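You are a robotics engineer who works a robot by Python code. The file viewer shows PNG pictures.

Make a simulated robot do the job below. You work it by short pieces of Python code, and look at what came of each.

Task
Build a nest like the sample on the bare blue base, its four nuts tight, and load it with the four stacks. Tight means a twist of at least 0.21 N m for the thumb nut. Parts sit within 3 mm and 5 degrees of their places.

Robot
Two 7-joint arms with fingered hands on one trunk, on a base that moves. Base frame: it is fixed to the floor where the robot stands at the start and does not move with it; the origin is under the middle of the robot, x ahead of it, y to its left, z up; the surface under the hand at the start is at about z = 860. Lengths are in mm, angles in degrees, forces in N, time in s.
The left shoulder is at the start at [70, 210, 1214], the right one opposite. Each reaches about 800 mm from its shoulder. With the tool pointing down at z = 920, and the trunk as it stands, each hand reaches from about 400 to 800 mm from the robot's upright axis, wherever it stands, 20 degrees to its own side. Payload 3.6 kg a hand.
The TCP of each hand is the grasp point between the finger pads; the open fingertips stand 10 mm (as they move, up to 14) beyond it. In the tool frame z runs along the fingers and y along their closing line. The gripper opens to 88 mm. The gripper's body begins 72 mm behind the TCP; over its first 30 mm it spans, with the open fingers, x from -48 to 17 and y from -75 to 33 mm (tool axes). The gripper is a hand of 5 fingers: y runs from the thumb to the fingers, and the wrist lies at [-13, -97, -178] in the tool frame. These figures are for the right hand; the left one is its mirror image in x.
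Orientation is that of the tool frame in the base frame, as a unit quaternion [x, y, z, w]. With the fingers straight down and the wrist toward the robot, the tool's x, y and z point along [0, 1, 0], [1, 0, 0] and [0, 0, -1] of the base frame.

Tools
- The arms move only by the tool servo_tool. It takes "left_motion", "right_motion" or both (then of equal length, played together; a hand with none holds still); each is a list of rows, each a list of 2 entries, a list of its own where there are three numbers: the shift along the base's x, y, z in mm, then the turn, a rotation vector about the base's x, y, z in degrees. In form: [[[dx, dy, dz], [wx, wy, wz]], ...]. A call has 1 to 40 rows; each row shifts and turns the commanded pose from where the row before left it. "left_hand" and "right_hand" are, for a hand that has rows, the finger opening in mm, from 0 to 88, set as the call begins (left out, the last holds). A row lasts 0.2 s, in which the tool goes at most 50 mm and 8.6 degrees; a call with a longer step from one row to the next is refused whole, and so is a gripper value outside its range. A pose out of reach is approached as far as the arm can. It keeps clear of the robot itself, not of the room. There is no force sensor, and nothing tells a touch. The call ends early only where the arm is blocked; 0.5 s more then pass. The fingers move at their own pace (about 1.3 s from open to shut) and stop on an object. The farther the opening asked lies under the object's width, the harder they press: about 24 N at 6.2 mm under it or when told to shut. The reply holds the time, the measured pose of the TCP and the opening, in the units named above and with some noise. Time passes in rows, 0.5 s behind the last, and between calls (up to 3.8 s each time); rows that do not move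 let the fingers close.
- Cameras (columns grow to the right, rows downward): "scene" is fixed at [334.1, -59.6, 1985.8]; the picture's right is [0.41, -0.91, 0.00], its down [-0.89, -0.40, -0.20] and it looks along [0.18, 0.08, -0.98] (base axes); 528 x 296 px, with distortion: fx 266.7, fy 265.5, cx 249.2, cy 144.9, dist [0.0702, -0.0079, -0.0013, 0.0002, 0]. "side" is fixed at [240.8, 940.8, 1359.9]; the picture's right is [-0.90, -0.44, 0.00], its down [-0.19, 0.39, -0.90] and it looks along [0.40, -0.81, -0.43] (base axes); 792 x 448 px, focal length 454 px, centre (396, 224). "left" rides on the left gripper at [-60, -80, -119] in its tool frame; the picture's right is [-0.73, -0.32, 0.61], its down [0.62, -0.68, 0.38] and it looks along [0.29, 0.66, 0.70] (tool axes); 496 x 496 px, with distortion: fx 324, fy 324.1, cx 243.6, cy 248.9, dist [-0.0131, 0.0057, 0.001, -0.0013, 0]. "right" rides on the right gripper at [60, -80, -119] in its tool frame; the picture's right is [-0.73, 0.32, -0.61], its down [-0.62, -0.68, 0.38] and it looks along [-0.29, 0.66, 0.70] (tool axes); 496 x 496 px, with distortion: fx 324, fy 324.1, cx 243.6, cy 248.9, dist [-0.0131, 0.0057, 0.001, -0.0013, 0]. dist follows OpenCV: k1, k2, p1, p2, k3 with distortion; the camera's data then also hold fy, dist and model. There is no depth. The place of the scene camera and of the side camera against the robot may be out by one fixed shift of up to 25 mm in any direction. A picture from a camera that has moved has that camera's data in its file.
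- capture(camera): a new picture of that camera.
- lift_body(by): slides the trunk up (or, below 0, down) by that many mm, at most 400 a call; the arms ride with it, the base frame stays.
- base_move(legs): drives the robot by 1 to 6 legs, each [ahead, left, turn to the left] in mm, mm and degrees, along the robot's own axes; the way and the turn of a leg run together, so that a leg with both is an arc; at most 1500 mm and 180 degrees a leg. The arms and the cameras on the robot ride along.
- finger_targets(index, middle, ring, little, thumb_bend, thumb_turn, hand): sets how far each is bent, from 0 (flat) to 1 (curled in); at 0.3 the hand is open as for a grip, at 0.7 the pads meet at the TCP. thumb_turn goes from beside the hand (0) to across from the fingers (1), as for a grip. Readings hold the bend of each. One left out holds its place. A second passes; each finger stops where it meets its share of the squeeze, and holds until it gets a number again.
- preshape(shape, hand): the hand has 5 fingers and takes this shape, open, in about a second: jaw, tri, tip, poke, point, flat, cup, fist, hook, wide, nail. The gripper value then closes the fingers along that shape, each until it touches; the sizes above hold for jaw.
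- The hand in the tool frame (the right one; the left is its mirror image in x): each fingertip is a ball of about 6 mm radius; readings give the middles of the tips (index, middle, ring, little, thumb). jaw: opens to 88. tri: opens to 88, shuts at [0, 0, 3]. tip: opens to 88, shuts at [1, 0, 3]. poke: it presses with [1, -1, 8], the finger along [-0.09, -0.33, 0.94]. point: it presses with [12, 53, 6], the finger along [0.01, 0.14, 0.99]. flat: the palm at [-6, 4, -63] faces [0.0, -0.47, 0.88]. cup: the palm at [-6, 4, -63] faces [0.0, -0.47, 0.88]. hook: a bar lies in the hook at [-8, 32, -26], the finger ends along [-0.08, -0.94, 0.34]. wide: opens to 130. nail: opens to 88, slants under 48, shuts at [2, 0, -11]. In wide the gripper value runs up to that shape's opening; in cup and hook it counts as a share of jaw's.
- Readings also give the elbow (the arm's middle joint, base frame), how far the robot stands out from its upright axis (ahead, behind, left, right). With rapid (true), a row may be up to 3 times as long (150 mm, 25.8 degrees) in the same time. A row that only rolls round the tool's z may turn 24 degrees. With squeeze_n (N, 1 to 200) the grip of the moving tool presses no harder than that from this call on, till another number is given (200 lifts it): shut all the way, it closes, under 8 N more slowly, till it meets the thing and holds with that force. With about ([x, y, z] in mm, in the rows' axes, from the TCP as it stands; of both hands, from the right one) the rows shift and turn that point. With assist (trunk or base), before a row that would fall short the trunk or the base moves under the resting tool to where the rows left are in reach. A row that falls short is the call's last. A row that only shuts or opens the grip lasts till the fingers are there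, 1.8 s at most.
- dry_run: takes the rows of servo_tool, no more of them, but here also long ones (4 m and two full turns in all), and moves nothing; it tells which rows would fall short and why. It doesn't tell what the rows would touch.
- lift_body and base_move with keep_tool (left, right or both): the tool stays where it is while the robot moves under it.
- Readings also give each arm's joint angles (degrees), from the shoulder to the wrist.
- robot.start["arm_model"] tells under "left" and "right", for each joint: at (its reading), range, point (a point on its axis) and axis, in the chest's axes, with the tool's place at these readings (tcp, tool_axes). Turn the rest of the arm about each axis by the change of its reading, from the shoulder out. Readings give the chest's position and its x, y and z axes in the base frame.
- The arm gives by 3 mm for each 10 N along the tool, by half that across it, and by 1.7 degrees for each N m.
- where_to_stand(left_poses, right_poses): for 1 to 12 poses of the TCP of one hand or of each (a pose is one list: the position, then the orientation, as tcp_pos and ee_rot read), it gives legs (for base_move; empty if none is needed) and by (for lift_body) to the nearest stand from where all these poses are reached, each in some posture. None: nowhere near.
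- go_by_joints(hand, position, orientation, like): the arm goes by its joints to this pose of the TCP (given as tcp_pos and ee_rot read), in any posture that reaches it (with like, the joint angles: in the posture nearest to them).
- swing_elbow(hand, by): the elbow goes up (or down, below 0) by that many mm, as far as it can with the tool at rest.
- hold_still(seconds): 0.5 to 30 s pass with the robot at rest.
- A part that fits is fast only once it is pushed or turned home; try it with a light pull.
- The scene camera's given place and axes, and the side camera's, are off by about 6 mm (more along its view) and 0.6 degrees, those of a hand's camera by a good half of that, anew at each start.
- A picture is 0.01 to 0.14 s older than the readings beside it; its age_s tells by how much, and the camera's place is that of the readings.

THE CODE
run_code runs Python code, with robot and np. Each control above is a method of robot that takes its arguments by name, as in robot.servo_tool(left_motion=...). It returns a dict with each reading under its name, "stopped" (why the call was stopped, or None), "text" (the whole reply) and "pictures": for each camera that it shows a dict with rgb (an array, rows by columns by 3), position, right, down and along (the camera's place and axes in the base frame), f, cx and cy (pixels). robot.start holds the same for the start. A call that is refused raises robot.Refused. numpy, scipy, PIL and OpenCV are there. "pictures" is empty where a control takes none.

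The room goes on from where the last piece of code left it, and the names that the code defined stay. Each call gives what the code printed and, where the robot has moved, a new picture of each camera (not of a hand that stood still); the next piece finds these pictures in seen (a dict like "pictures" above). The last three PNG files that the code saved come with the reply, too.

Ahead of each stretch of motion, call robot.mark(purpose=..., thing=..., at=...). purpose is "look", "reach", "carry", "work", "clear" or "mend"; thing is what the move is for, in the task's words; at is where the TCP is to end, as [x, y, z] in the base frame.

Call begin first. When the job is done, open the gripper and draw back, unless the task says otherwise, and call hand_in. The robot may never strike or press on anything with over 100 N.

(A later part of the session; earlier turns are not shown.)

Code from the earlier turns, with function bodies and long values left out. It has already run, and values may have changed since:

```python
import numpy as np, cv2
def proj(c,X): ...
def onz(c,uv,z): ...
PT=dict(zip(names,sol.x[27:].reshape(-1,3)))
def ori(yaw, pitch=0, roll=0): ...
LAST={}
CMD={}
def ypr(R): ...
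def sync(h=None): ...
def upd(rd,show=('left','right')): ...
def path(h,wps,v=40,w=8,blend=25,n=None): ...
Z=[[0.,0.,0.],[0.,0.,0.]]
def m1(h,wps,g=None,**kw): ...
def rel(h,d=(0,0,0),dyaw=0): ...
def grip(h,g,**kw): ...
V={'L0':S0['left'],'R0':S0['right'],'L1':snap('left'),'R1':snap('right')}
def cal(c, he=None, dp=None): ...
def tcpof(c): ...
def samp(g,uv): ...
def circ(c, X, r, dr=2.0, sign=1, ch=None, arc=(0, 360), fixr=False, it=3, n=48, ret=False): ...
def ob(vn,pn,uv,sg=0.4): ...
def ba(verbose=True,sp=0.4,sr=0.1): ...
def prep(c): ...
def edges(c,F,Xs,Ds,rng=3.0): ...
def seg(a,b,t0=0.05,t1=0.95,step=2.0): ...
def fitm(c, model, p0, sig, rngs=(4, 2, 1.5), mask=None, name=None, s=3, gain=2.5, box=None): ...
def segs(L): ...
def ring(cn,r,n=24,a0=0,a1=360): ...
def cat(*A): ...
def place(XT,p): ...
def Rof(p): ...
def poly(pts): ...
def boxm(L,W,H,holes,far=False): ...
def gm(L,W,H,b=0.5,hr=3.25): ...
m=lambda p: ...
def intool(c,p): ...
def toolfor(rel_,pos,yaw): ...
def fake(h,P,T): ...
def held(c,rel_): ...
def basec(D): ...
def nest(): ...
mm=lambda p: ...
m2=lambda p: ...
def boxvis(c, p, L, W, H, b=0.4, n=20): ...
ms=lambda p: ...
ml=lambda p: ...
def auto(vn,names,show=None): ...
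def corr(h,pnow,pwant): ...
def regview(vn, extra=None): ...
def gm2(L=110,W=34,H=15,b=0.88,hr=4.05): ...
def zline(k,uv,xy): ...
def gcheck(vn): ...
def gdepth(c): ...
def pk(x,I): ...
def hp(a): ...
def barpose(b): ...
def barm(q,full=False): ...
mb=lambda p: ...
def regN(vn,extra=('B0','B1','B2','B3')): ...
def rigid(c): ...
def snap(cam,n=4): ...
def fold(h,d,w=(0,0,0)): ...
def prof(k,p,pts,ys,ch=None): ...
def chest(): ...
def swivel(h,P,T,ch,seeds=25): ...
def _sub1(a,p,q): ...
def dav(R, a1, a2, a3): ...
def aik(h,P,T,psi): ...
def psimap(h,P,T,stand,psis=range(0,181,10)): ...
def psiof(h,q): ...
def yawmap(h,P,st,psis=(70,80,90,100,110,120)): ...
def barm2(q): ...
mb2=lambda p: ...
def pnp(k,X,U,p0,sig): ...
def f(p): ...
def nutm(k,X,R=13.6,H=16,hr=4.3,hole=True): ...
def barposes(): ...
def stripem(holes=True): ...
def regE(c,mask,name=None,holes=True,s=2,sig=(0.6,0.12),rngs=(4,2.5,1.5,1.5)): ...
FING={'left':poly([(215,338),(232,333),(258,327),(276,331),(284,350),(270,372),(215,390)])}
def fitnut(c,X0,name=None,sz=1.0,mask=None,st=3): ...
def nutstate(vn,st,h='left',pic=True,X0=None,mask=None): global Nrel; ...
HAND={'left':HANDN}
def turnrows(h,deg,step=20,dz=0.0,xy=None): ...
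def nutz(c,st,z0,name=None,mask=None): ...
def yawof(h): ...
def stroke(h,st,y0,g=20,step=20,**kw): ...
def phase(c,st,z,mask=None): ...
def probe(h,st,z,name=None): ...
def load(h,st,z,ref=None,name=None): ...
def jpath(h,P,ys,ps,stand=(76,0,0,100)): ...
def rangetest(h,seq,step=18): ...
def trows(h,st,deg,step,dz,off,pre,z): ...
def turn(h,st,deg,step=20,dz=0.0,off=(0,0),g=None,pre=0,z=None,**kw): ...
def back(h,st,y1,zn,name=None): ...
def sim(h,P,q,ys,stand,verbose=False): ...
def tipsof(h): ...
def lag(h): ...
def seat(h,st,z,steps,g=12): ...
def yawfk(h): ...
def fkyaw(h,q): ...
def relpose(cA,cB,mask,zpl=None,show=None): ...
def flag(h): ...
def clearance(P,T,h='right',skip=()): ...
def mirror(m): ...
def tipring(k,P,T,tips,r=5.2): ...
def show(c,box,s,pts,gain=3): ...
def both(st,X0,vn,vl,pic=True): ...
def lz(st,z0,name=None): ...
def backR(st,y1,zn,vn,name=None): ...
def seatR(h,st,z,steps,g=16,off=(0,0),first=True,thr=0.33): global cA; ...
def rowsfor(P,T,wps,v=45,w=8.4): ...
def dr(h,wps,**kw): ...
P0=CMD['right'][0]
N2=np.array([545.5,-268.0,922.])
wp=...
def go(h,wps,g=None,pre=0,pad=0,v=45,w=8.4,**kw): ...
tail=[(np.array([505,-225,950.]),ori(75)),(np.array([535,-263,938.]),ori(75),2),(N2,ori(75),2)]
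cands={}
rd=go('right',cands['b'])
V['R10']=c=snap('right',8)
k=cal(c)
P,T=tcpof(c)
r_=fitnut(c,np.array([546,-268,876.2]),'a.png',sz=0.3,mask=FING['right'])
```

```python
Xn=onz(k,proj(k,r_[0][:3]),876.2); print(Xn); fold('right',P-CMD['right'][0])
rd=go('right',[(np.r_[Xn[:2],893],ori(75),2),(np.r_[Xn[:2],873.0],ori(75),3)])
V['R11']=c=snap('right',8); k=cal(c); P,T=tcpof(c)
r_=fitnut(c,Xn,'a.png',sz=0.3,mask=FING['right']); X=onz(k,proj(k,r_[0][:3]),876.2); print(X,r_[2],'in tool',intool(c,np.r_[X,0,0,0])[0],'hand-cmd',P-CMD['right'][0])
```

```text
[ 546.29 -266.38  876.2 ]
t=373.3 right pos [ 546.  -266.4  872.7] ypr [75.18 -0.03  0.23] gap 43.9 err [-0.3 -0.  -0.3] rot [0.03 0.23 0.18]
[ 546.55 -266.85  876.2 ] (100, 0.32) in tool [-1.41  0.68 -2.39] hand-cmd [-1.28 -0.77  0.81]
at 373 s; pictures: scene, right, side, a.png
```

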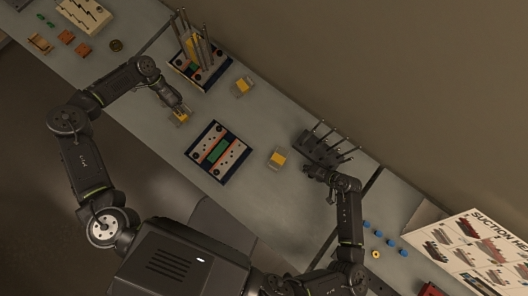

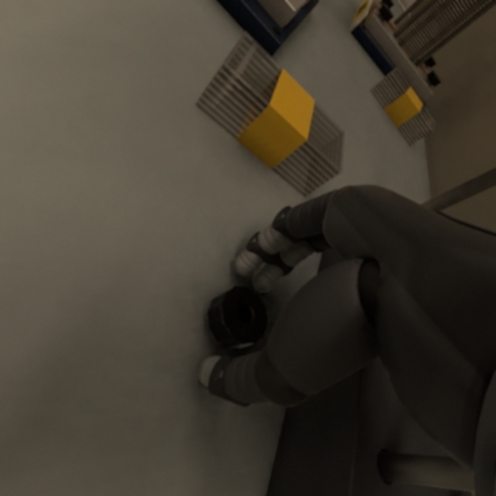

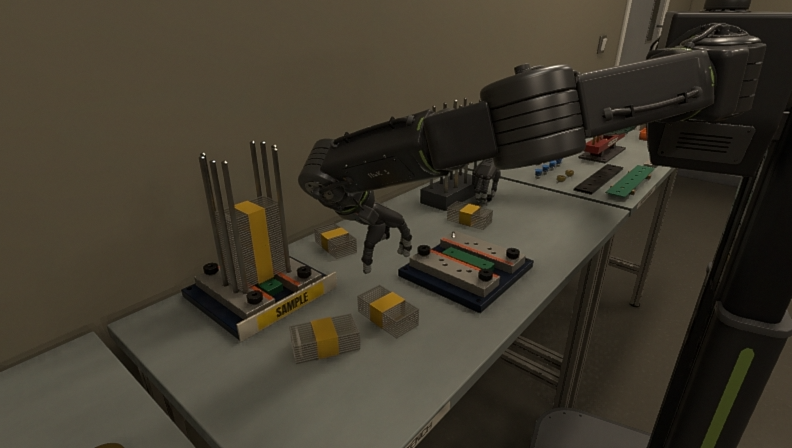

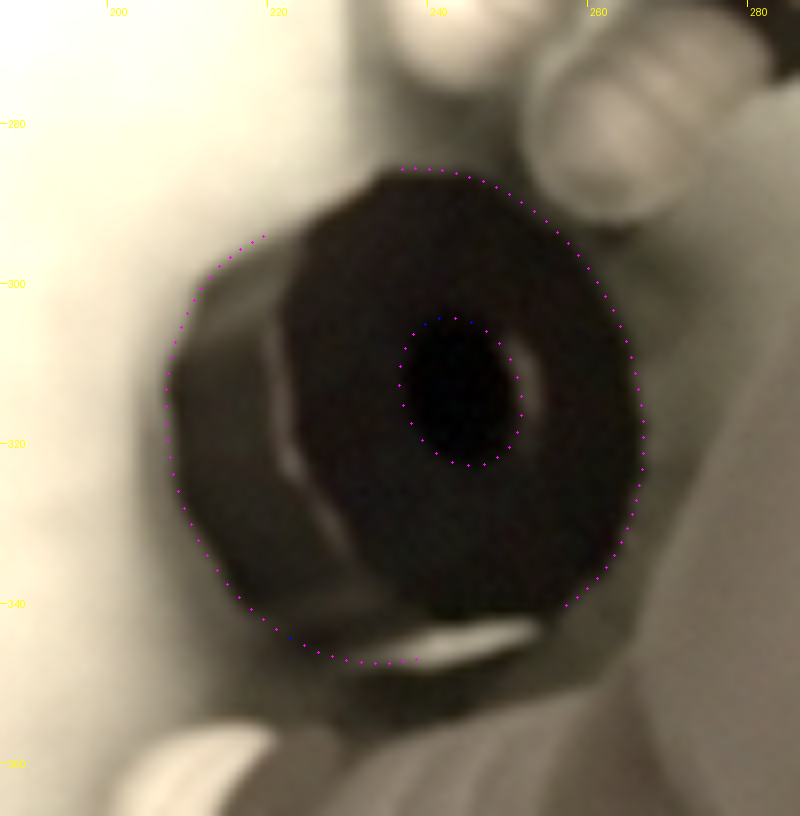

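```python
grip('right',19)
st=PT['sFR'].copy(); st[2]=909.3
robot.mark(purpose='carry',thing='fourth thumb nut',at=[float(st[0]),float(st[1]),930])
fold('right',[-0.8,-1.5,-0.5])
P0=CMD['right'][0]
wp=[(np.r_[P0[:2],882],ori(75),1),(np.r_[P0[:2]+[-2,2],905],ori(75),1),(np.array([536,-245,935.]),ori(75),1),(np.array([530,-205,948.]),ori(78),1),(np.array([528,-100,950.]),ori(100)),(np.array([533,35,948.]),ori(134)),(np.r_[st[:2]-[0,4],941],ori(141),1),(np.r_[st[:2],932],ori(144),2)]
for y1 in (10,0,-10): print(y1,dr('right',wp+[(wp[-1][0]-[0,0,17],ori(144),3),(wp[-1][0]-[0,0,17],ori(y1),8)]))
rd=go('right',wp,pre=1); print(rd['right_joint angles'],psiof('right',rd['right_joint angles']),rd['right_elbow'])
```

```text
t=374.5 right pos [ 546.2 -266.7  873. ] ypr [75.18 -0.03  0.23] gap 24.6 err [-0.1 -0.3  0. ] rot [0.03 0.23 0.18]
 tips [[7.5, 18.5, 2.7], [-8.3, 17.7, 2.9], [-21.5, -5.5, -48.6], [-29.8, -7.5, -54.7], [0.7, -14.8, 0.9]]
10 (26, 'every row is in reach')
0 (26, 'every row is in reach')
-10 (26, 'every row is in reach')
t=379.1 right pos [533.3  61.3 933.2] ypr [144.     0.05   0.1 ] gap 21.9 err [-1.2  2.2  1.2] rot [-0.05  0.1   0.  ]
[74.9, 4.0, -100.7, 58.5, -58.6, 74.0, 81.4] 93.05111335332543 [443.0, -200.9, 1207.8]
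at 379 s; pictures: scene, right, side
```

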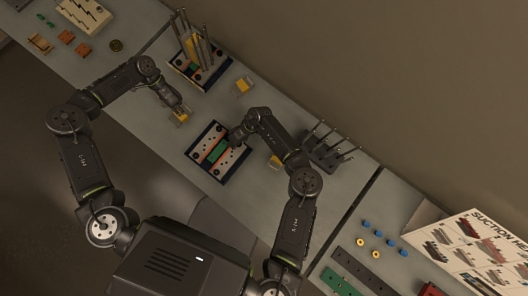

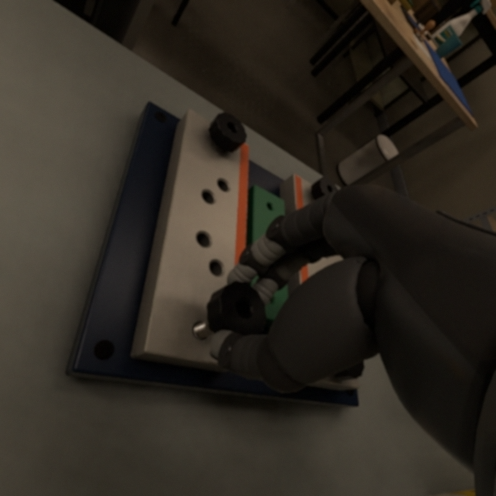

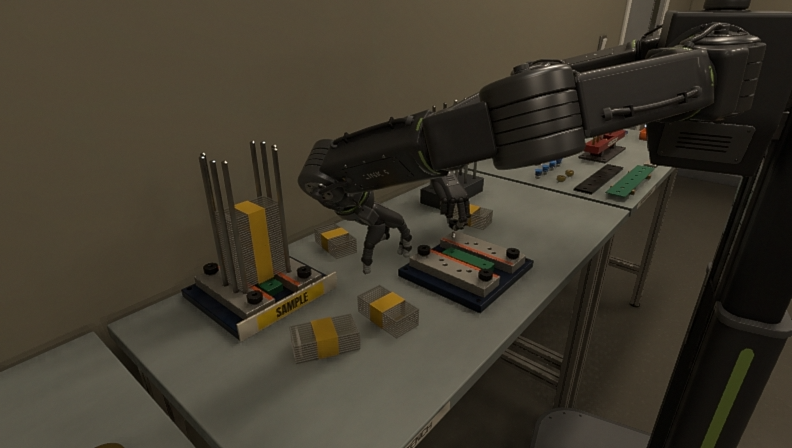

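```python
c=snap('right',8); regE(c,HAND['right'],'c.png',sig=(2.0,0.3),rngs=(6,4,2.5,1.5)); P,T=tcpof(c)
X=both(st,P+T@np.array([-0.3,2.0,-3.6]),'R12','L49'); print(X-st)
```

```text
regE dp [ 1.49 -1.89 -1.19  0.17  0.2   0.22] n 114 med 0.37
  regE dp [ 1.48 -1.83 -1.32  0.2   0.21  0.23] n 114 med 0.36
  regE dp [-0.63 -0.51 -1.76 -0.06 -0.01  0.05] n 223 med 0.22
  R [-2.08  2.19 25.01] [-0.25 -0.98] (95, 0.44) L [-2.44  1.48 26.77] (100, 0.25) tri [-2.07  0.97 26.5 ] [0.8 0.3] in tool [ 1.26  1.25 -4.58] P-cmd [-0.33  1.27 -0.79] [[7.5, 18.5, 2.7], [-7.4, 16.8, 2.7], [0.0, -16.1, 2.4]]
[-2.07  0.97 26.5 ]
at 379 s; pictures: c.png, a.png, b.png
```

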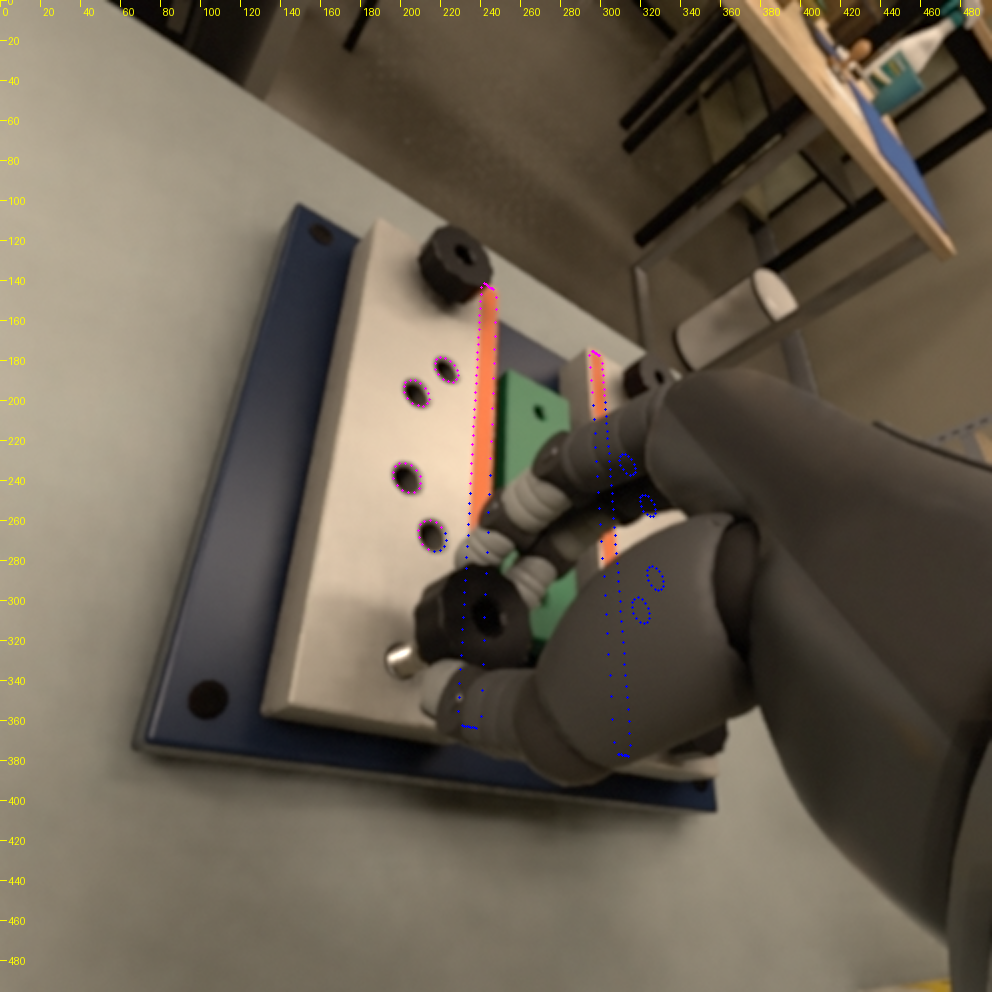

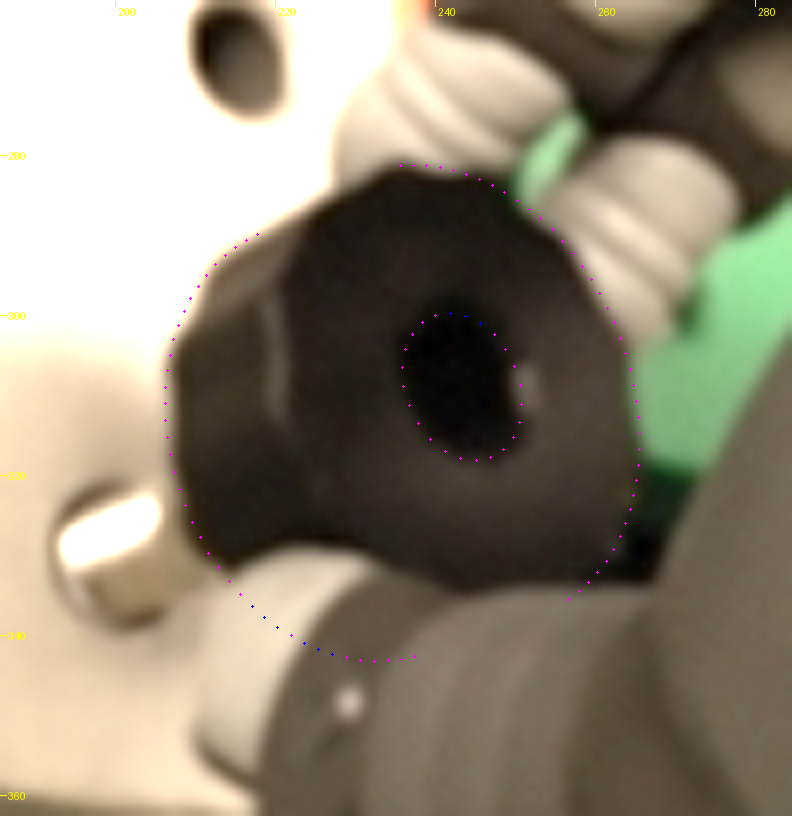

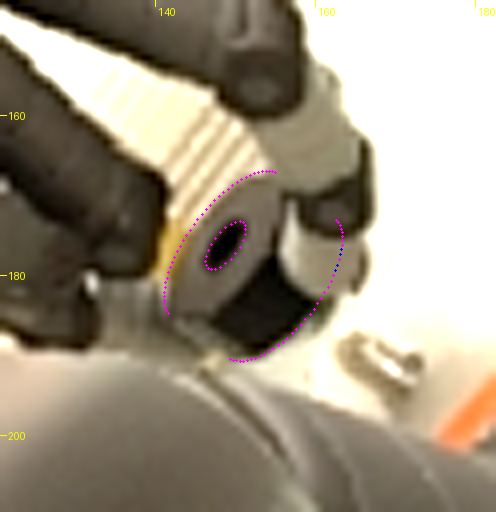

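```python
offR=np.array([1.0,1.1,0]); T=CMD['right'][1]
Pact=X-T@np.array([1.0,1.1,-4.4]); fold('right',Pact-CMD['right'][0]); print(CMD['right'][0]-st)
Pn=st-T@offR; Pn[2]=917.8-4.4
go('right',[(np.r_[Pn[:2],925.5],T,2),(np.r_[Pn[:2],921.5],T,1),(Pn,T,3)])
X=both(st,st+[0,0,10],'R13','L50')
for e_ in (10,0,-10):
    for s in (14,18,21): rangetest('right',[e_,144],s)
```

```text
[-0.59  1.13 22.1 ]
t=380.9 right pos [537.5  59.8 915.4] ypr [144.     0.05   0.1 ] gap 22.4 err [1.6 0.5 2. ] rot [-0.05  0.1   0.  ]
  regE dp [ 0.84 -1.19 -1.18  0.07  0.23  0.21] n 112 med 0.38
  regE dp [-0.69 -1.23 -2.44 -0.11  0.02  0.05] n 225 med 0.21
  R [0.22 1.3  8.6 ] [ 1.06 -1.09] (97, 0.38) L [ 0.18 -0.61 10.31] (104, 0.33) tri [ 0.41 -0.21 10.42] [0.6  0.21] in tool [ 1.03  1.88 -4.46] P-cmd [ 1.05 -0.63  1.86] [[7.5, 18.5, 2.7], [-8.7, 16.8, 2.7], [0.0, -16.1, 2.4]]
[10, 144] 14 every row is in reach
[10, 144] 18 every row is in reach
[10, 144] 21 every row is in reach
[0, 144] 14 every row is in reach
[0, 144] 18 every row is in reach
[0, 144] 21 every row is in reach
[-10, 144] 14 every row is in reach
[-10, 144] 18 every row is in reach
[-10, 144] 21 every row is in reach
at 381 s; pictures: scene, right, side, a.png, b.png
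```

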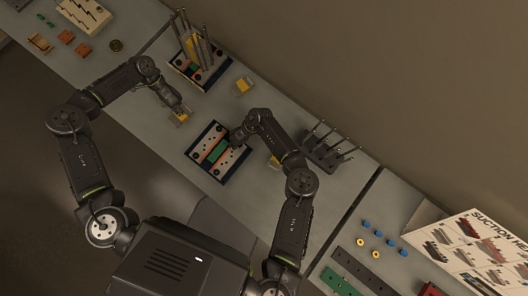

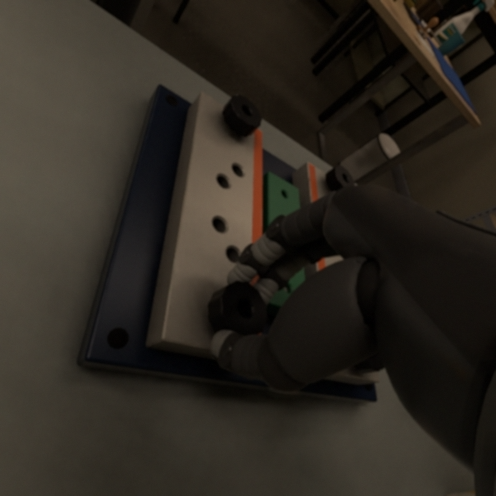

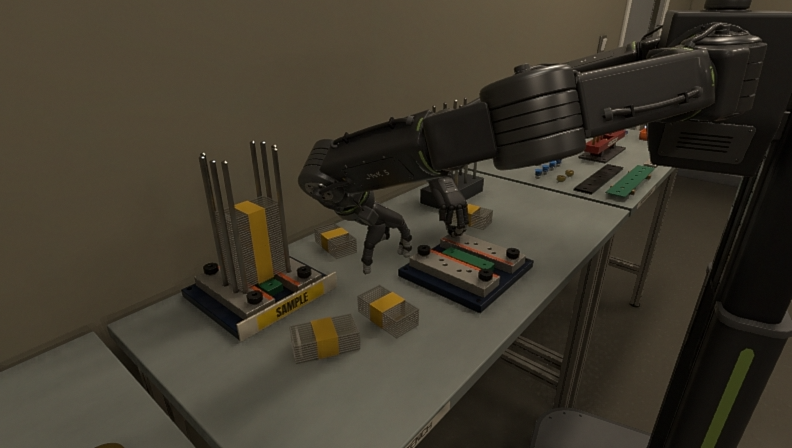

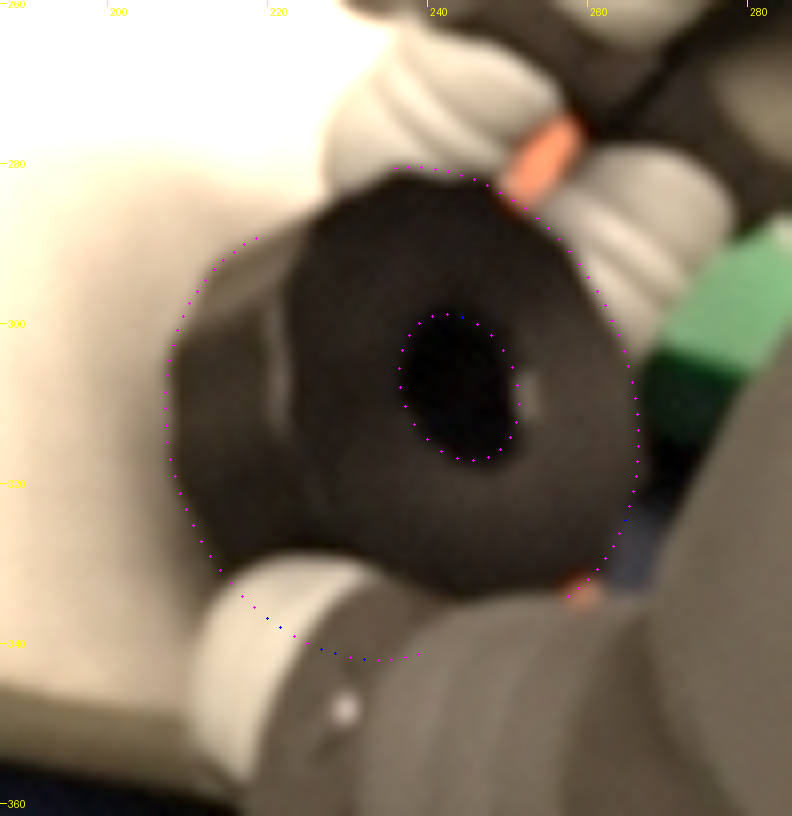

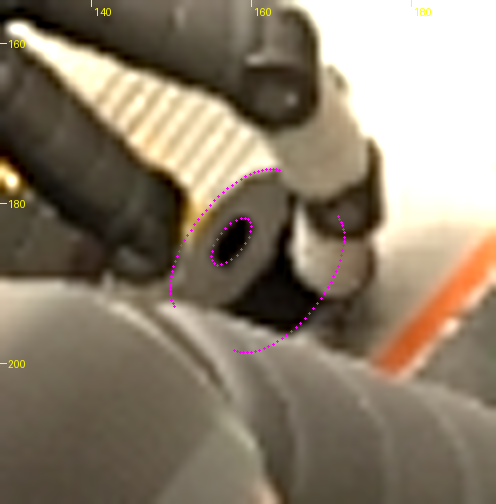

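```python
robot.mark(purpose='work',thing='far-right thumb nut',at=[float(st[0]),float(st[1]),913])
rd=turn('right',st,-8-yawof('right'),step=14,dz=-0.6,off=offR[:2]); print(rd['right_joint angles'],psiof('right',rd['right_joint angles']),tipsof('right'))
V['R14']=c=snap('right',8); regE(c,HAND['right'],sig=(1.5,0.25),rngs=(5,3,2,1.5)); zz=nutz(c,st,919,'b.png',mask=FING['right']); print(tcpof(c)[0]-CMD['right'][0])
if abs(zz-919)<1.3:
    z,e=backR(st,146,919.0,'R15','a.png')
```

```text
t=384.8 right pos [531.9  56.8 914. ] ypr [-8.03  0.03 -0.48] gap 21.0 err [-1.3 -1.5  1.2] rot [-0.48  0.03 -0.03]
[86.5, 0.1, -123.5, 97.6, 44.9, -75.0, 124.2] 111.68146621236203 [[8.9, 18.3, 3.4], [-8.0, 15.3, 3.2], [0.9, -16.6, 2.3]]
  regE dp [-0.18  0.4  -0.99  0.1   0.15  0.07] n 106 med 0.2
  nut top z 919.10 [0.12 0.21] (85, 0.3) in tool [ 2.41  2.43 -4.46]
[-1.54 -1.23  1.86]
t=388.9 right pos [535.4  59.1 916.5] ypr [145.95   0.1   -0.05] gap 39.5 err [0.9 0.  0.3] rot [ 0.1   0.05 -0.05]
  regE dp [ 0.49 -1.39 -1.42  0.1   0.24  0.21] n 100 med 0.37
  nut top z 919.05 [-0.54 -1.25] (103, 0.41) in tool [-0.04  0.85 -4.09]
  phase (7.4, 0.26) hand-cmd [ 0.67 -0.5  -1.24] free fit in tool [-1.2   1.44 -2.64] [84.4, -2.5, -125.8, 54.6, -31.4, 66.1, 67.9]
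at 389 s; pictures: scene, right, side, b.png, a.png
```

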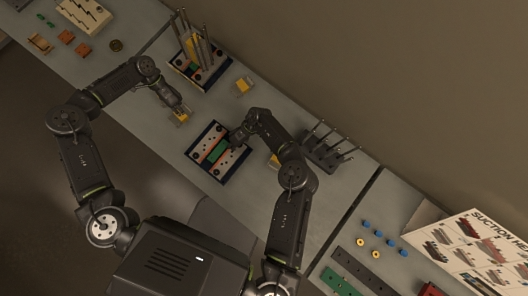

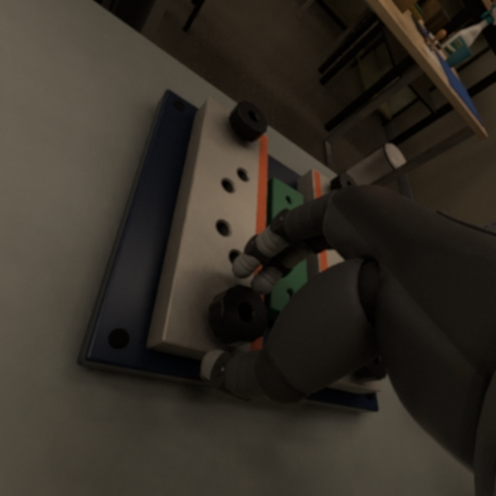

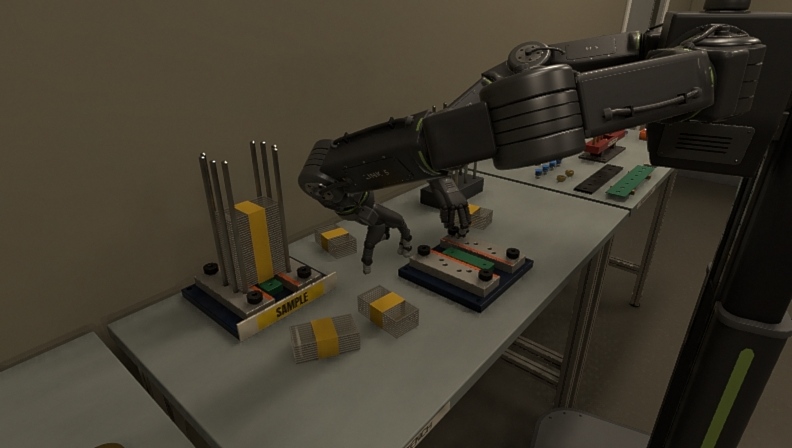

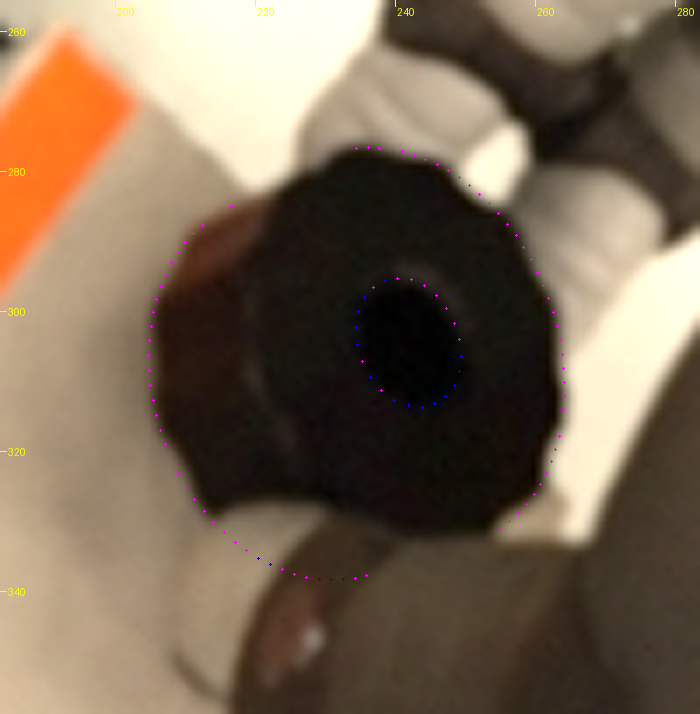

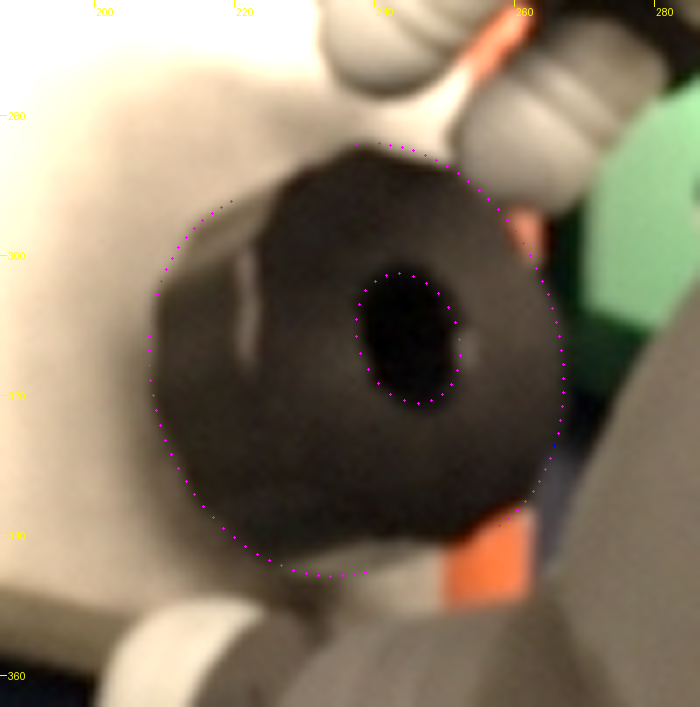

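```python
fold('right',0.3*e); z=919.05; ZS=[z]
for i in range(4):
    stroke('right',st,-14); print(tipsof('right'),flag('right'),LAST['rd']['right_joint angles'])
    V['Rd%d'%i]=snap('right',8)
    zm,e=backR(st,146,z-0.54,'Rc%d'%i,'a.png'); ZS.append(zm); z=z-0.54+0.5*np.clip(zm-(z-0.54),-.5,.5); print('z',z)
    if np.abs(e).max()<2.5: fold('right',0.3*e)
```

```text
t=393.0 right pos [534.5  57.  916. ] ypr [-14.38  -0.23  -0.11] gap 21.1 err [ 0.  -2.1  0.8] rot [-0.05  0.25 -0.38]
[[7.8, 17.2, 4.2], [-6.9, 16.1, 3.1], [0.2, -17.3, 2.2]] -0.32 [84.6, -0.4, -121.1, 95.7, 46.5, -79.2, 126.9]
t=397.2 right pos [534.8  58.7 916.4] ypr [146.05   0.26  -0.01] gap 39.5 err [ 0.3 -0.4  0.7] rot [0.15 0.21 0.05]
  regE dp [-0.85 -2.2  -1.2   0.05  0.21  0.27] n 100 med 0.31
  nut top z 918.55 [-0.41 -0.93] (103, 0.4) in tool [-0.38  0.71 -2.87]
  phase (10.4, 0.24) hand-cmd [ 0.36 -0.69 -0.04] free fit in tool [-1.4   1.57 -1.35] [84.5, -2.5, -126.2, 54.6, -30.7, 66.1, 67.4]
z 918.5299999999643
t=401.2 right pos [533.5  60.5 916.2] ypr [-14.38   0.18  -0.14] gap 21.8 err [-1.   1.4  1.1] rot [-0.18 -0.14 -0.38]
[[6.8, 16.9, 3.8], [-6.9, 16.5, 3.7], [1.1, -17.4, 1.4]] -0.27 [84.6, -0.9, -121.3, 95.3, 46.4, -79.4, 127.0]
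t=405.5 right pos [535.7  59.3 915.1] ypr [145.85  -0.     0.  ] gap 39.5 err [ 1.2  0.2 -0.1] rot [ 0.    0.   -0.15]
  regE dp [-0.08 -1.44 -0.71  0.13  0.28  0.2 ] n 100 med 0.31
  nut top z 918.00 [-0.48 -1.12] (103, 0.41) in tool [-0.41  0.73 -3.52]
  phase (1.5, 0.28) hand-cmd [ 0.36 -0.73 -0.71] free fit in tool [-1.88  1.44 -1.79] [84.2, -2.5, -126.0, 54.4, -31.3, 65.9, 67.7]
z 917.9949999999467
t=409.3 right pos [534.3  58.7 915.8] ypr [-13.81  -0.18   0.14] gap 20.5 err [-0.2 -0.4  1.4] rot [0.18 0.14 0.19]
[[6.8, 15.5, 4.2], [-6.8, 17.4, 3.6], [1.1, -18.4, 2.4]] 0.13 [85.4, -0.7, -121.5, 95.8, 47.0, -78.6, 126.9]
t=413.6 right pos [535.1  58.1 914.5] ypr [145.95   0.01   0.26] gap 39.0 err [ 0.6 -1.  -0.2] rot [-0.21  0.15 -0.05]
  regE dp [-0.67 -1.48 -0.67  0.12  0.22  0.11] n 100 med 0.35
  nut top z 917.25 [-0.45 -1.12] (102, 0.42) in tool [-0.7   0.37 -2.91]
  phase (22.2, 0.31) hand-cmd [-0.1  -0.79 -0.31] free fit in tool [-1.72  0.83 -1.71] [84.4, -2.6, -126.1, 54.5, -31.2, 66.1, 68.0]
z 917.3524999999382
t=417.4 right pos [534.2  59.3 914.8] ypr [-14.06   0.25  -0.05] gap 21.1 err [-0.3  0.2  0.8] rot [-0.11 -0.23 -0.06]
[[6.8, 16.3, 4.4], [-8.3, 15.6, 3.2], [1.2, -17.2, 1.2]] -0.2 [85.1, -0.9, -121.6, 95.5, 46.7, -79.0, 127.2]
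t=421.7 right pos [533.2  59.3 915.2] ypr [145.95  -0.15   0.21] gap 40.4 err [-1.3  0.2  1.2] rot [-0.26 -0.01 -0.05]
  regE dp [-0.89 -1.6  -1.68  0.11  0.13  0.05] n 100 med 0.31
  nut top z 916.55 [-0.33 -0.9 ] (102, 0.45) in tool [-1.18 -0.77 -2.2 ]
  phase (17.2, 0.26) hand-cmd [-1.3  -0.55  0.35] free fit in tool [-2.35  0.04 -0.41] [84.7, -2.5, -126.0, 55.1, -31.4, 65.9, 68.3]
z 916.6812499999344
at 422 s; pictures: scene, side, a.png
```

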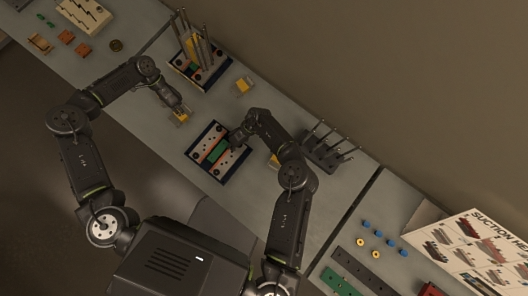

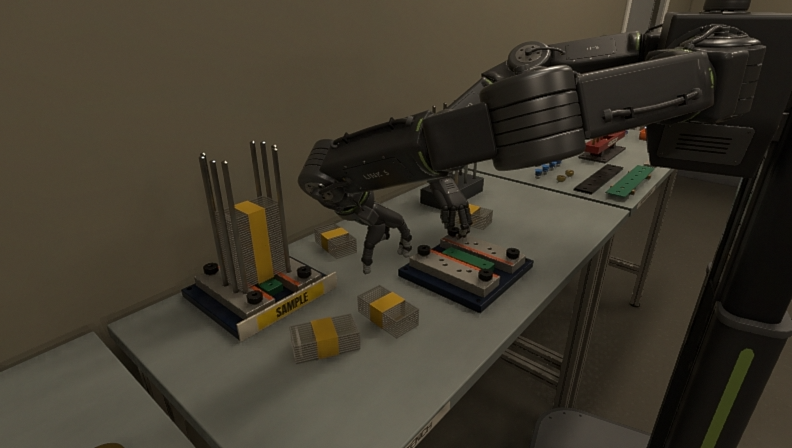

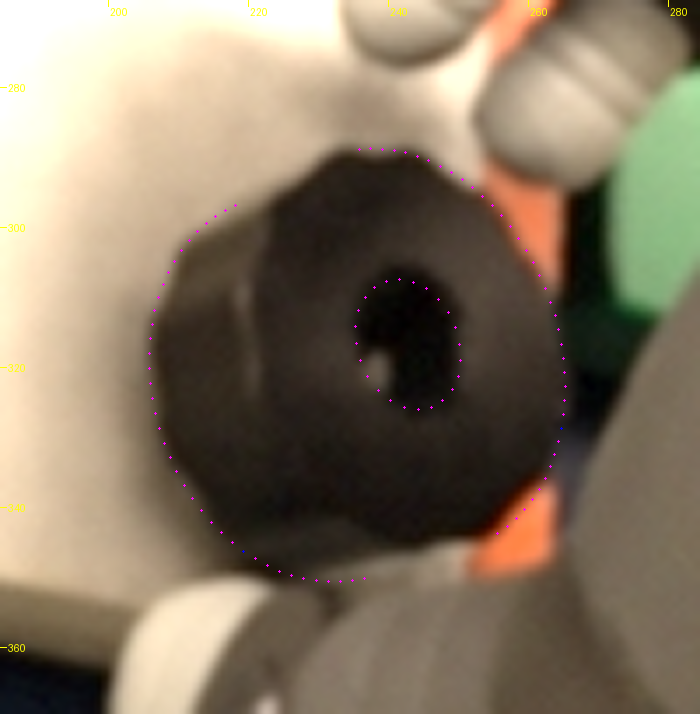

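```python
z=916.75
for i in range(4,7):
    stroke('right',st,-14); print(tipsof('right'),flag('right'))
    V['Rd%d'%i]=snap('right',8)
    zm,e=backR(st,146,z-0.555,'Rc%d'%i,'a.png'); ZS.append(zm); z=z-0.555+0.4*np.clip(zm-(z-0.555),-.5,.5); print('z',z)
    if np.abs(e).max()<2.5: fold('right',0.3*e)
print(ZS)
for i in range(7):
    c=V['Rd%d'%i]; regE(c,HAND['right'],sig=(1.5,0.25),rngs=(5,3,2,1.5)); nutz(c,st,918.5-0.555*i,None,mask=FING['right'])
```

```text
t=425.8 right pos [534.3  59.  914.1] ypr [-13.97  -0.     0.  ] gap 21.3 err [-0.2 -0.1  0.6] rot [0.   0.   0.03]
[[6.8, 17.4, 2.6], [-7.5, 16.6, 2.9], [0.4, -17.9, 2.6]] 0.15
t=430.1 right pos [533.8  59.7 913.4] ypr [145.95   0.26  -0.01] gap 39.8 err [-0.7  0.6  0. ] rot [ 0.15  0.21 -0.05]
  regE dp [-0.33 -2.34 -1.42  0.16  0.12  0.19] n 100 med 0.39
  nut top z 916.35 [-0.49 -1.18] (102, 0.47) in tool [ 0.01 -0.24 -4.05]
  phase (17.9, 0.27) hand-cmd [-0.21  0.16 -1.1 ] free fit in tool [-0.85  0.51 -2.66] [83.7, -2.9, -126.0, 53.6, -31.2, 66.2, 67.4]
z 916.2569999999722
t=433.9 right pos [533.3  59.2 913.7] ypr [-14.13  -0.05  -0.25] gap 21.5 err [-1.2  0.1  1.2] rot [-0.23  0.11 -0.13]
[[6.8, 16.4, 3.0], [-7.8, 16.0, 3.3], [1.8, -17.6, 2.3]] -0.03
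t=438.2 right pos [534.1  59.9 913.6] ypr [145.95   0.31   0.09] gap 40.0 err [-0.4  0.8  0.7] rot [ 0.09  0.31 -0.05]
  regE dp [-0.1  -1.32 -0.61  0.23  0.13  0.1 ] n 100 med 0.33
  nut top z 915.65 [-0.36 -0.83] (103, 0.48) in tool [ 0.52 -0.18 -3.61]
  phase (17.0, 0.25) hand-cmd [ 0.12  0.55 -0.86] free fit in tool [-0.56  1.01 -1.58] [84.0, -2.9, -126.0, 53.7, -31.0, 66.4, 67.4]
z 915.6811999999559
t=442.2 right pos [534.1  60.5 913.9] ypr [-14.06   0.18  -0.14] gap 22.2 err [-0.4  1.4  1.9] rot [-0.18 -0.14 -0.06]
[[6.8, 15.8, 1.9], [-7.0, 15.8, 3.1], [1.4, -19.2, 2.5]] -0.13
t=446.4 right pos [533.9  60.5 913.5] ypr [146.21   0.16   0.05] gap 39.5 err [-0.6  1.4  1.2] rot [0.05 0.15 0.21]
  regE dp [-0.64 -2.25 -2.27  0.08  0.03  0.27] n 100 med 0.42
  nut top z 915.15 [-0.45 -1.14] (101, 0.54) in tool [ 0.1  -0.24 -3.39]
  phase (24.6, 0.27) hand-cmd [-0.16  0.22 -0.57] free fit in tool [-0.99  0.42 -1.78] [84.1, -3.0, -126.3, 53.9, -30.9, 66.2, 67.4]
z 915.1357199999462
[919.05, np.float64(918.5499999999286), np.float64(917.9999999999291), np.float64(917.2499999999297), np.float64(916.5499999999304), np.float64(916.3499999999306), np.float64(915.6499999999312), np.float64(915.1499999999317)]
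  regE dp [ 0.61  1.37 -0.21  0.19  0.12 -0.  ] n 100 med 0.17
  nut top z 918.60 [-0.13 -0.22] (94, 0.39) in tool [ 1.35  1.03 -2.41]
  regE dp [-0.64  0.51 -0.19  0.14  0.14 -0.01] n 102 med 0.25
  nut top z 917.95 [-0.    0.04] (84, 0.3) in tool [-0.33  1.56 -1.81]
  regE dp [-0.65  0.34 -0.35  0.17  0.11 -0.03] n 101 med 0.16
  nut top z 917.45 [0.17 0.38] (78, 0.3) in tool [-0.28  0.84 -1.36]
  regE dp [ 0.19  1.43 -0.1   0.18  0.13 -0.04] n 101 med 0.19
  nut top z 916.95 [0.09 0.24] (83, 0.37) in tool [-0.25  0.98 -1.52]
  regE dp [-1.57  1.62  0.66  0.19  0.17  0.03] n 100 med 0.19
  nut top z 916.45 [0.21 0.45] (80, 0.32) in tool [ 0.    0.62 -1.53]
  regE dp [-0.67  0.37 -0.3   0.17  0.08 -0.1 ] n 101 med 0.16
  nut top z 915.85 [0.11 0.37] (82, 0.3) in tool [-0.07  1.19 -1.82]
  regE dp [-1.14 -1.06 -0.    0.1   0.19 -0.04] n 100 med 0.2
  nut top z 915.45 [0.18 0.47] (82, 0.31) in tool [ 0.02  0.24 -1.56]
at 446 s; pictures: scene, side, a.png
```

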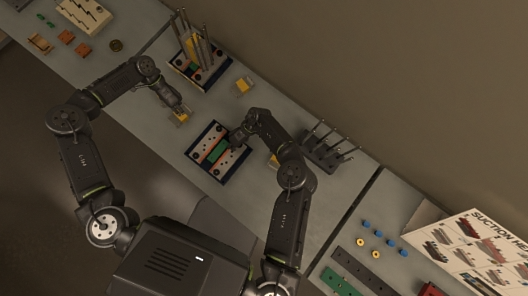

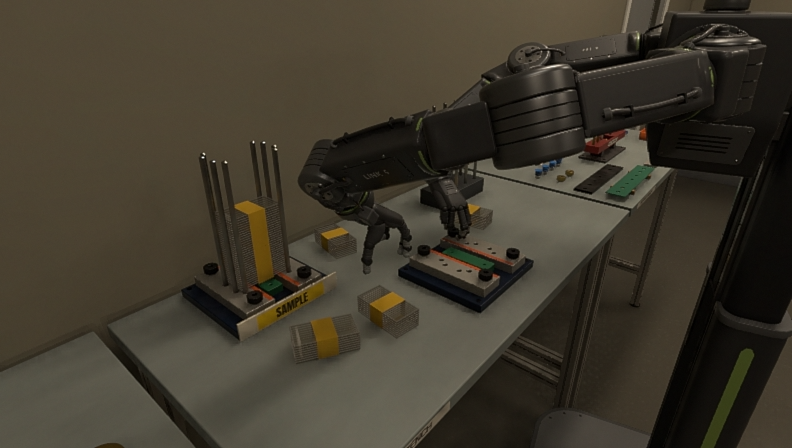

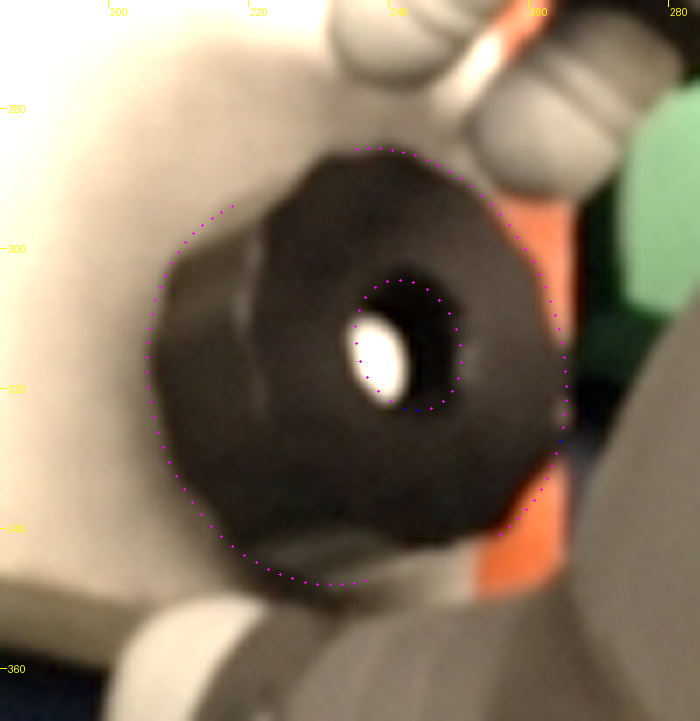

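```python
z=915.25
stroke('right',st,-14); print(tipsof('right'),flag('right'))
V['Rd7']=c=snap('right',8); regE(c,HAND['right'],sig=(1.5,0.25),rngs=(5,3,2,1.5)); nutz(c,st,914.8,None,mask=FING['right'])
if abs(tipsof('right')[2][0])<3 and flag('right')<0.3:
    zm,e=backR(st,146,z-0.555,'Rc7','a.png'); z=914.7
    if np.abs(e).max()<2.5: fold('right',0.3*e)
    rangetest('right',[56,36,11,-14],20)
    rd=turn('right',st,-100,step=20,g=16,pre=2,dz=-0.3); print(tipsof('right'),flag('right'),rd['right_joint angles'])
    cA=c=snap('right',8); regE(c,HAND['right'],sig=(1.5,0.25),rngs=(5,3,2,1.5)); print(phase(c,st,914.4,FING['right']))
```

```text
t=450.2 right pos [534.2  60.  913.2] ypr [-13.97  -0.16  -0.02] gap 20.6 err [-0.3  0.9  1.6] rot [0.02 0.16 0.03]
[[8.7, 14.9, 3.1], [-7.8, 16.3, 3.0], [0.8, -18.3, 2.0]] -0.15
  regE dp [ 0.3   1.23  0.18  0.12  0.05 -0.03] n 100 med 0.16
  nut top z 914.80 [0.08 0.17] (77, 0.32) in tool [-0.21  0.57 -1.82]
t=454.4 right pos [535.2  60.3 912.4] ypr [146.05   0.15   0.05] gap 39.7 err [0.7 1.2 0.5] rot [0.05 0.15 0.05]
  regE dp [-0.34 -0.8  -0.37  0.06  0.18  0.17] n 100 med 0.3
  nut top z 914.50 [-0.56 -1.41] (104, 0.53) in tool [-0.02  0.83 -2.62]
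  phase (19.9, 0.27) hand-cmd [ 0.67 -0.47 -0.02] free fit in tool [-0.47  1.33 -1.81] [83.6, -2.9, -126.0, 53.5, -31.3, 66.3, 67.2]
[56, 36, 11, -14] 20 every row is in reach
t=457.9 right pos [533.9  59.2 911.8] ypr [45.95  0.04 -0.11] gap 19.4 err [-0.6  0.1  0.2] rot [-0.04 -0.11 -0.05]
[[7.4, 15.0, 3.2], [-8.0, 16.3, 4.9], [0.0, -16.8, 2.1]] -0.06 [100.3, 2.0, -141.6, 101.0, 23.1, -28.2, 107.3]
  regE dp [-1.03 -0.25 -1.16  0.18  0.3  -0.06] n 180 med 0.29
(15.9, 0.26)
at 458 s; pictures: scene, right, side, a.png
```

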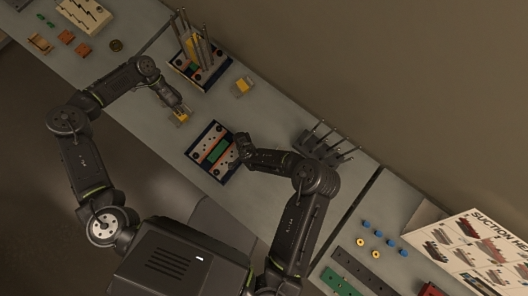

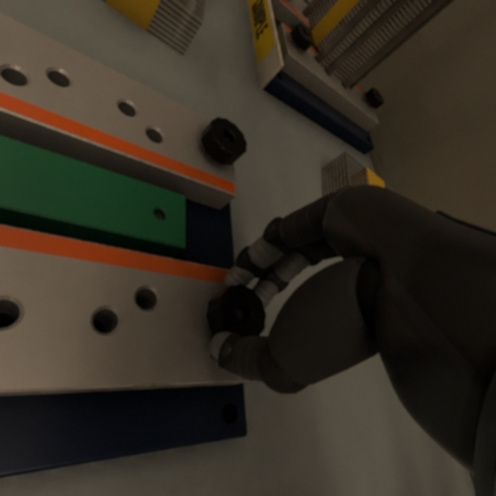

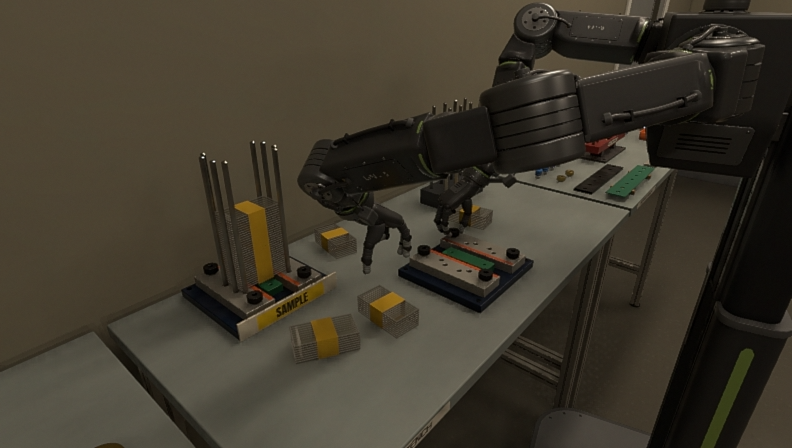

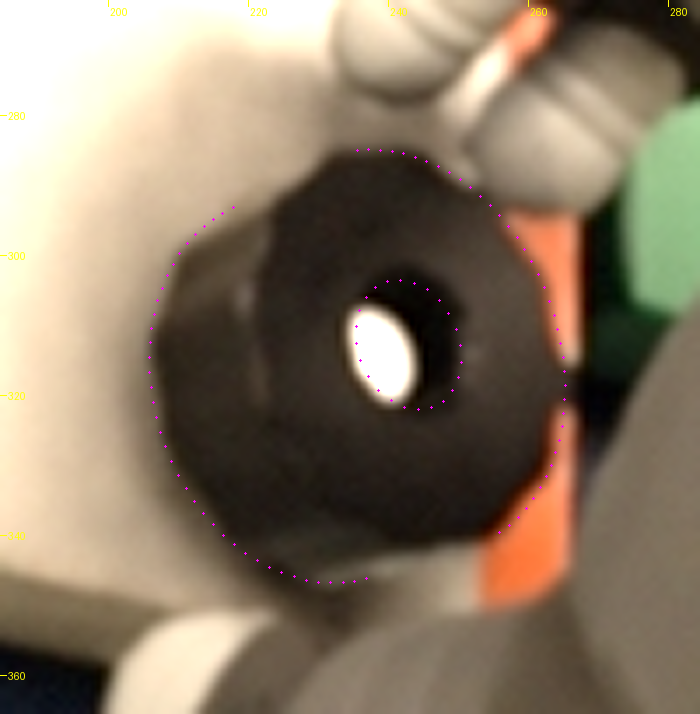

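```python
print(seatR('right',st,914.4,[-28,-28],g=14,first=False,thr=0.3), LAST['rd']['right_joint angles'])
```

```text
t=459.1 right pos [534.   59.2 911.9] ypr [17.98 -0.25 -0.04] gap 17.6 err [-0.5  0.1  0.4] rot [-0.12  0.23 -0.02]
  regE dp [-1.89 -1.56 -0.32  0.27  0.08 -0.09] n 140 med 0.27
  >> yaw 18 lag 0.15 phase (22.2, 0.26) rel 4.2 [[7.4, 15.0, 3.2], [-7.0, 15.8, 3.8], [0.0, -16.8, 2.1]] hand-st [-0.84 -0.05  2.9 ]
t=460.2 right pos [535.3  61.9 913.4] ypr [-9.49 -0.16 -0.01] gap 18.4 err [0.8 2.8 2. ] rot [0.01 0.16 0.51]
  regE dp [-1.3  -0.14 -0.85  0.19  0.17 -0.03] n 104 med 0.17
  >> yaw -10 lag 0.49 phase (7.3, 0.26) rel 17.3 [[8.7, 13.9, 2.8], [-6.6, 16.5, 3.6], [-3.4, -17.2, 2.2]] hand-st [-0.7   1.65  3.14]
True [82.4, 1.6, -119.3, 96.3, 42.3, -78.3, 121.9]
at 460 s; pictures: scene, right, side
```

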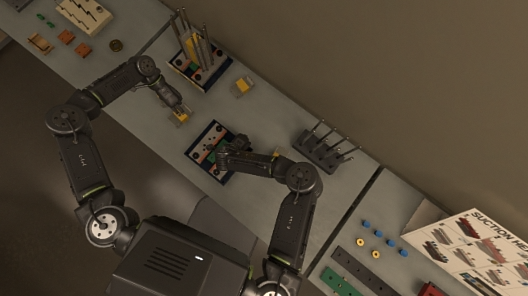

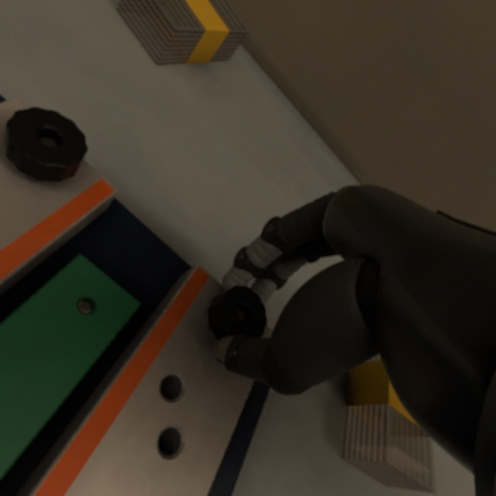

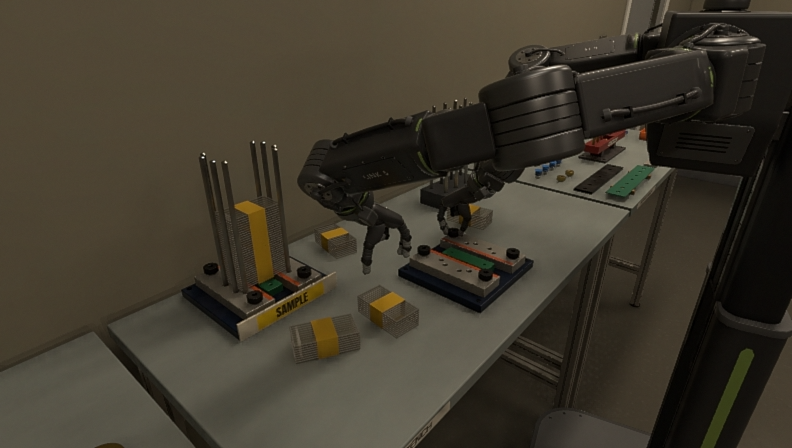

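```python
o=np.array([-1.5,0.5,0])
turn('right',st,40-yawof('right'),step=22,g=40,pre=2,z=911.0,off=o[:2])
c=snap('right',8); regE(c,HAND['right'],sig=(1.5,0.25),rngs=(5,3,2,1.5)); zz=nutz(c,st,914.3,'a.png'); print('phase',phase(c,st,zz),'lag',flag('right'),'hand-cmd',tcpof(c)[0]-CMD['right'][0],LAST['rd']['right_joint angles'])
```

```text
t=463.0 right pos [533.5  62.3 912. ] ypr [39.69 -0.26  0.01] gap 39.1 err [0.4 2.4 1. ] rot [-0.16  0.2  -0.31]
  regE dp [-0.51 -1.39 -0.82  0.28  0.19 -0.07] n 163 med 0.28
  nut top z 914.10 [-0.12 -0.23] (90, 0.3) in tool [-2.45  0.51 -3.3 ]
phase (7.9, 0.27) lag -0.21 hand-cmd [-0.63  0.74 -0.19] [82.9, 14.5, -119.8, 100.9, 33.2, -44.7, 78.9]
at 463 s; pictures: scene, right, side, a.png
```

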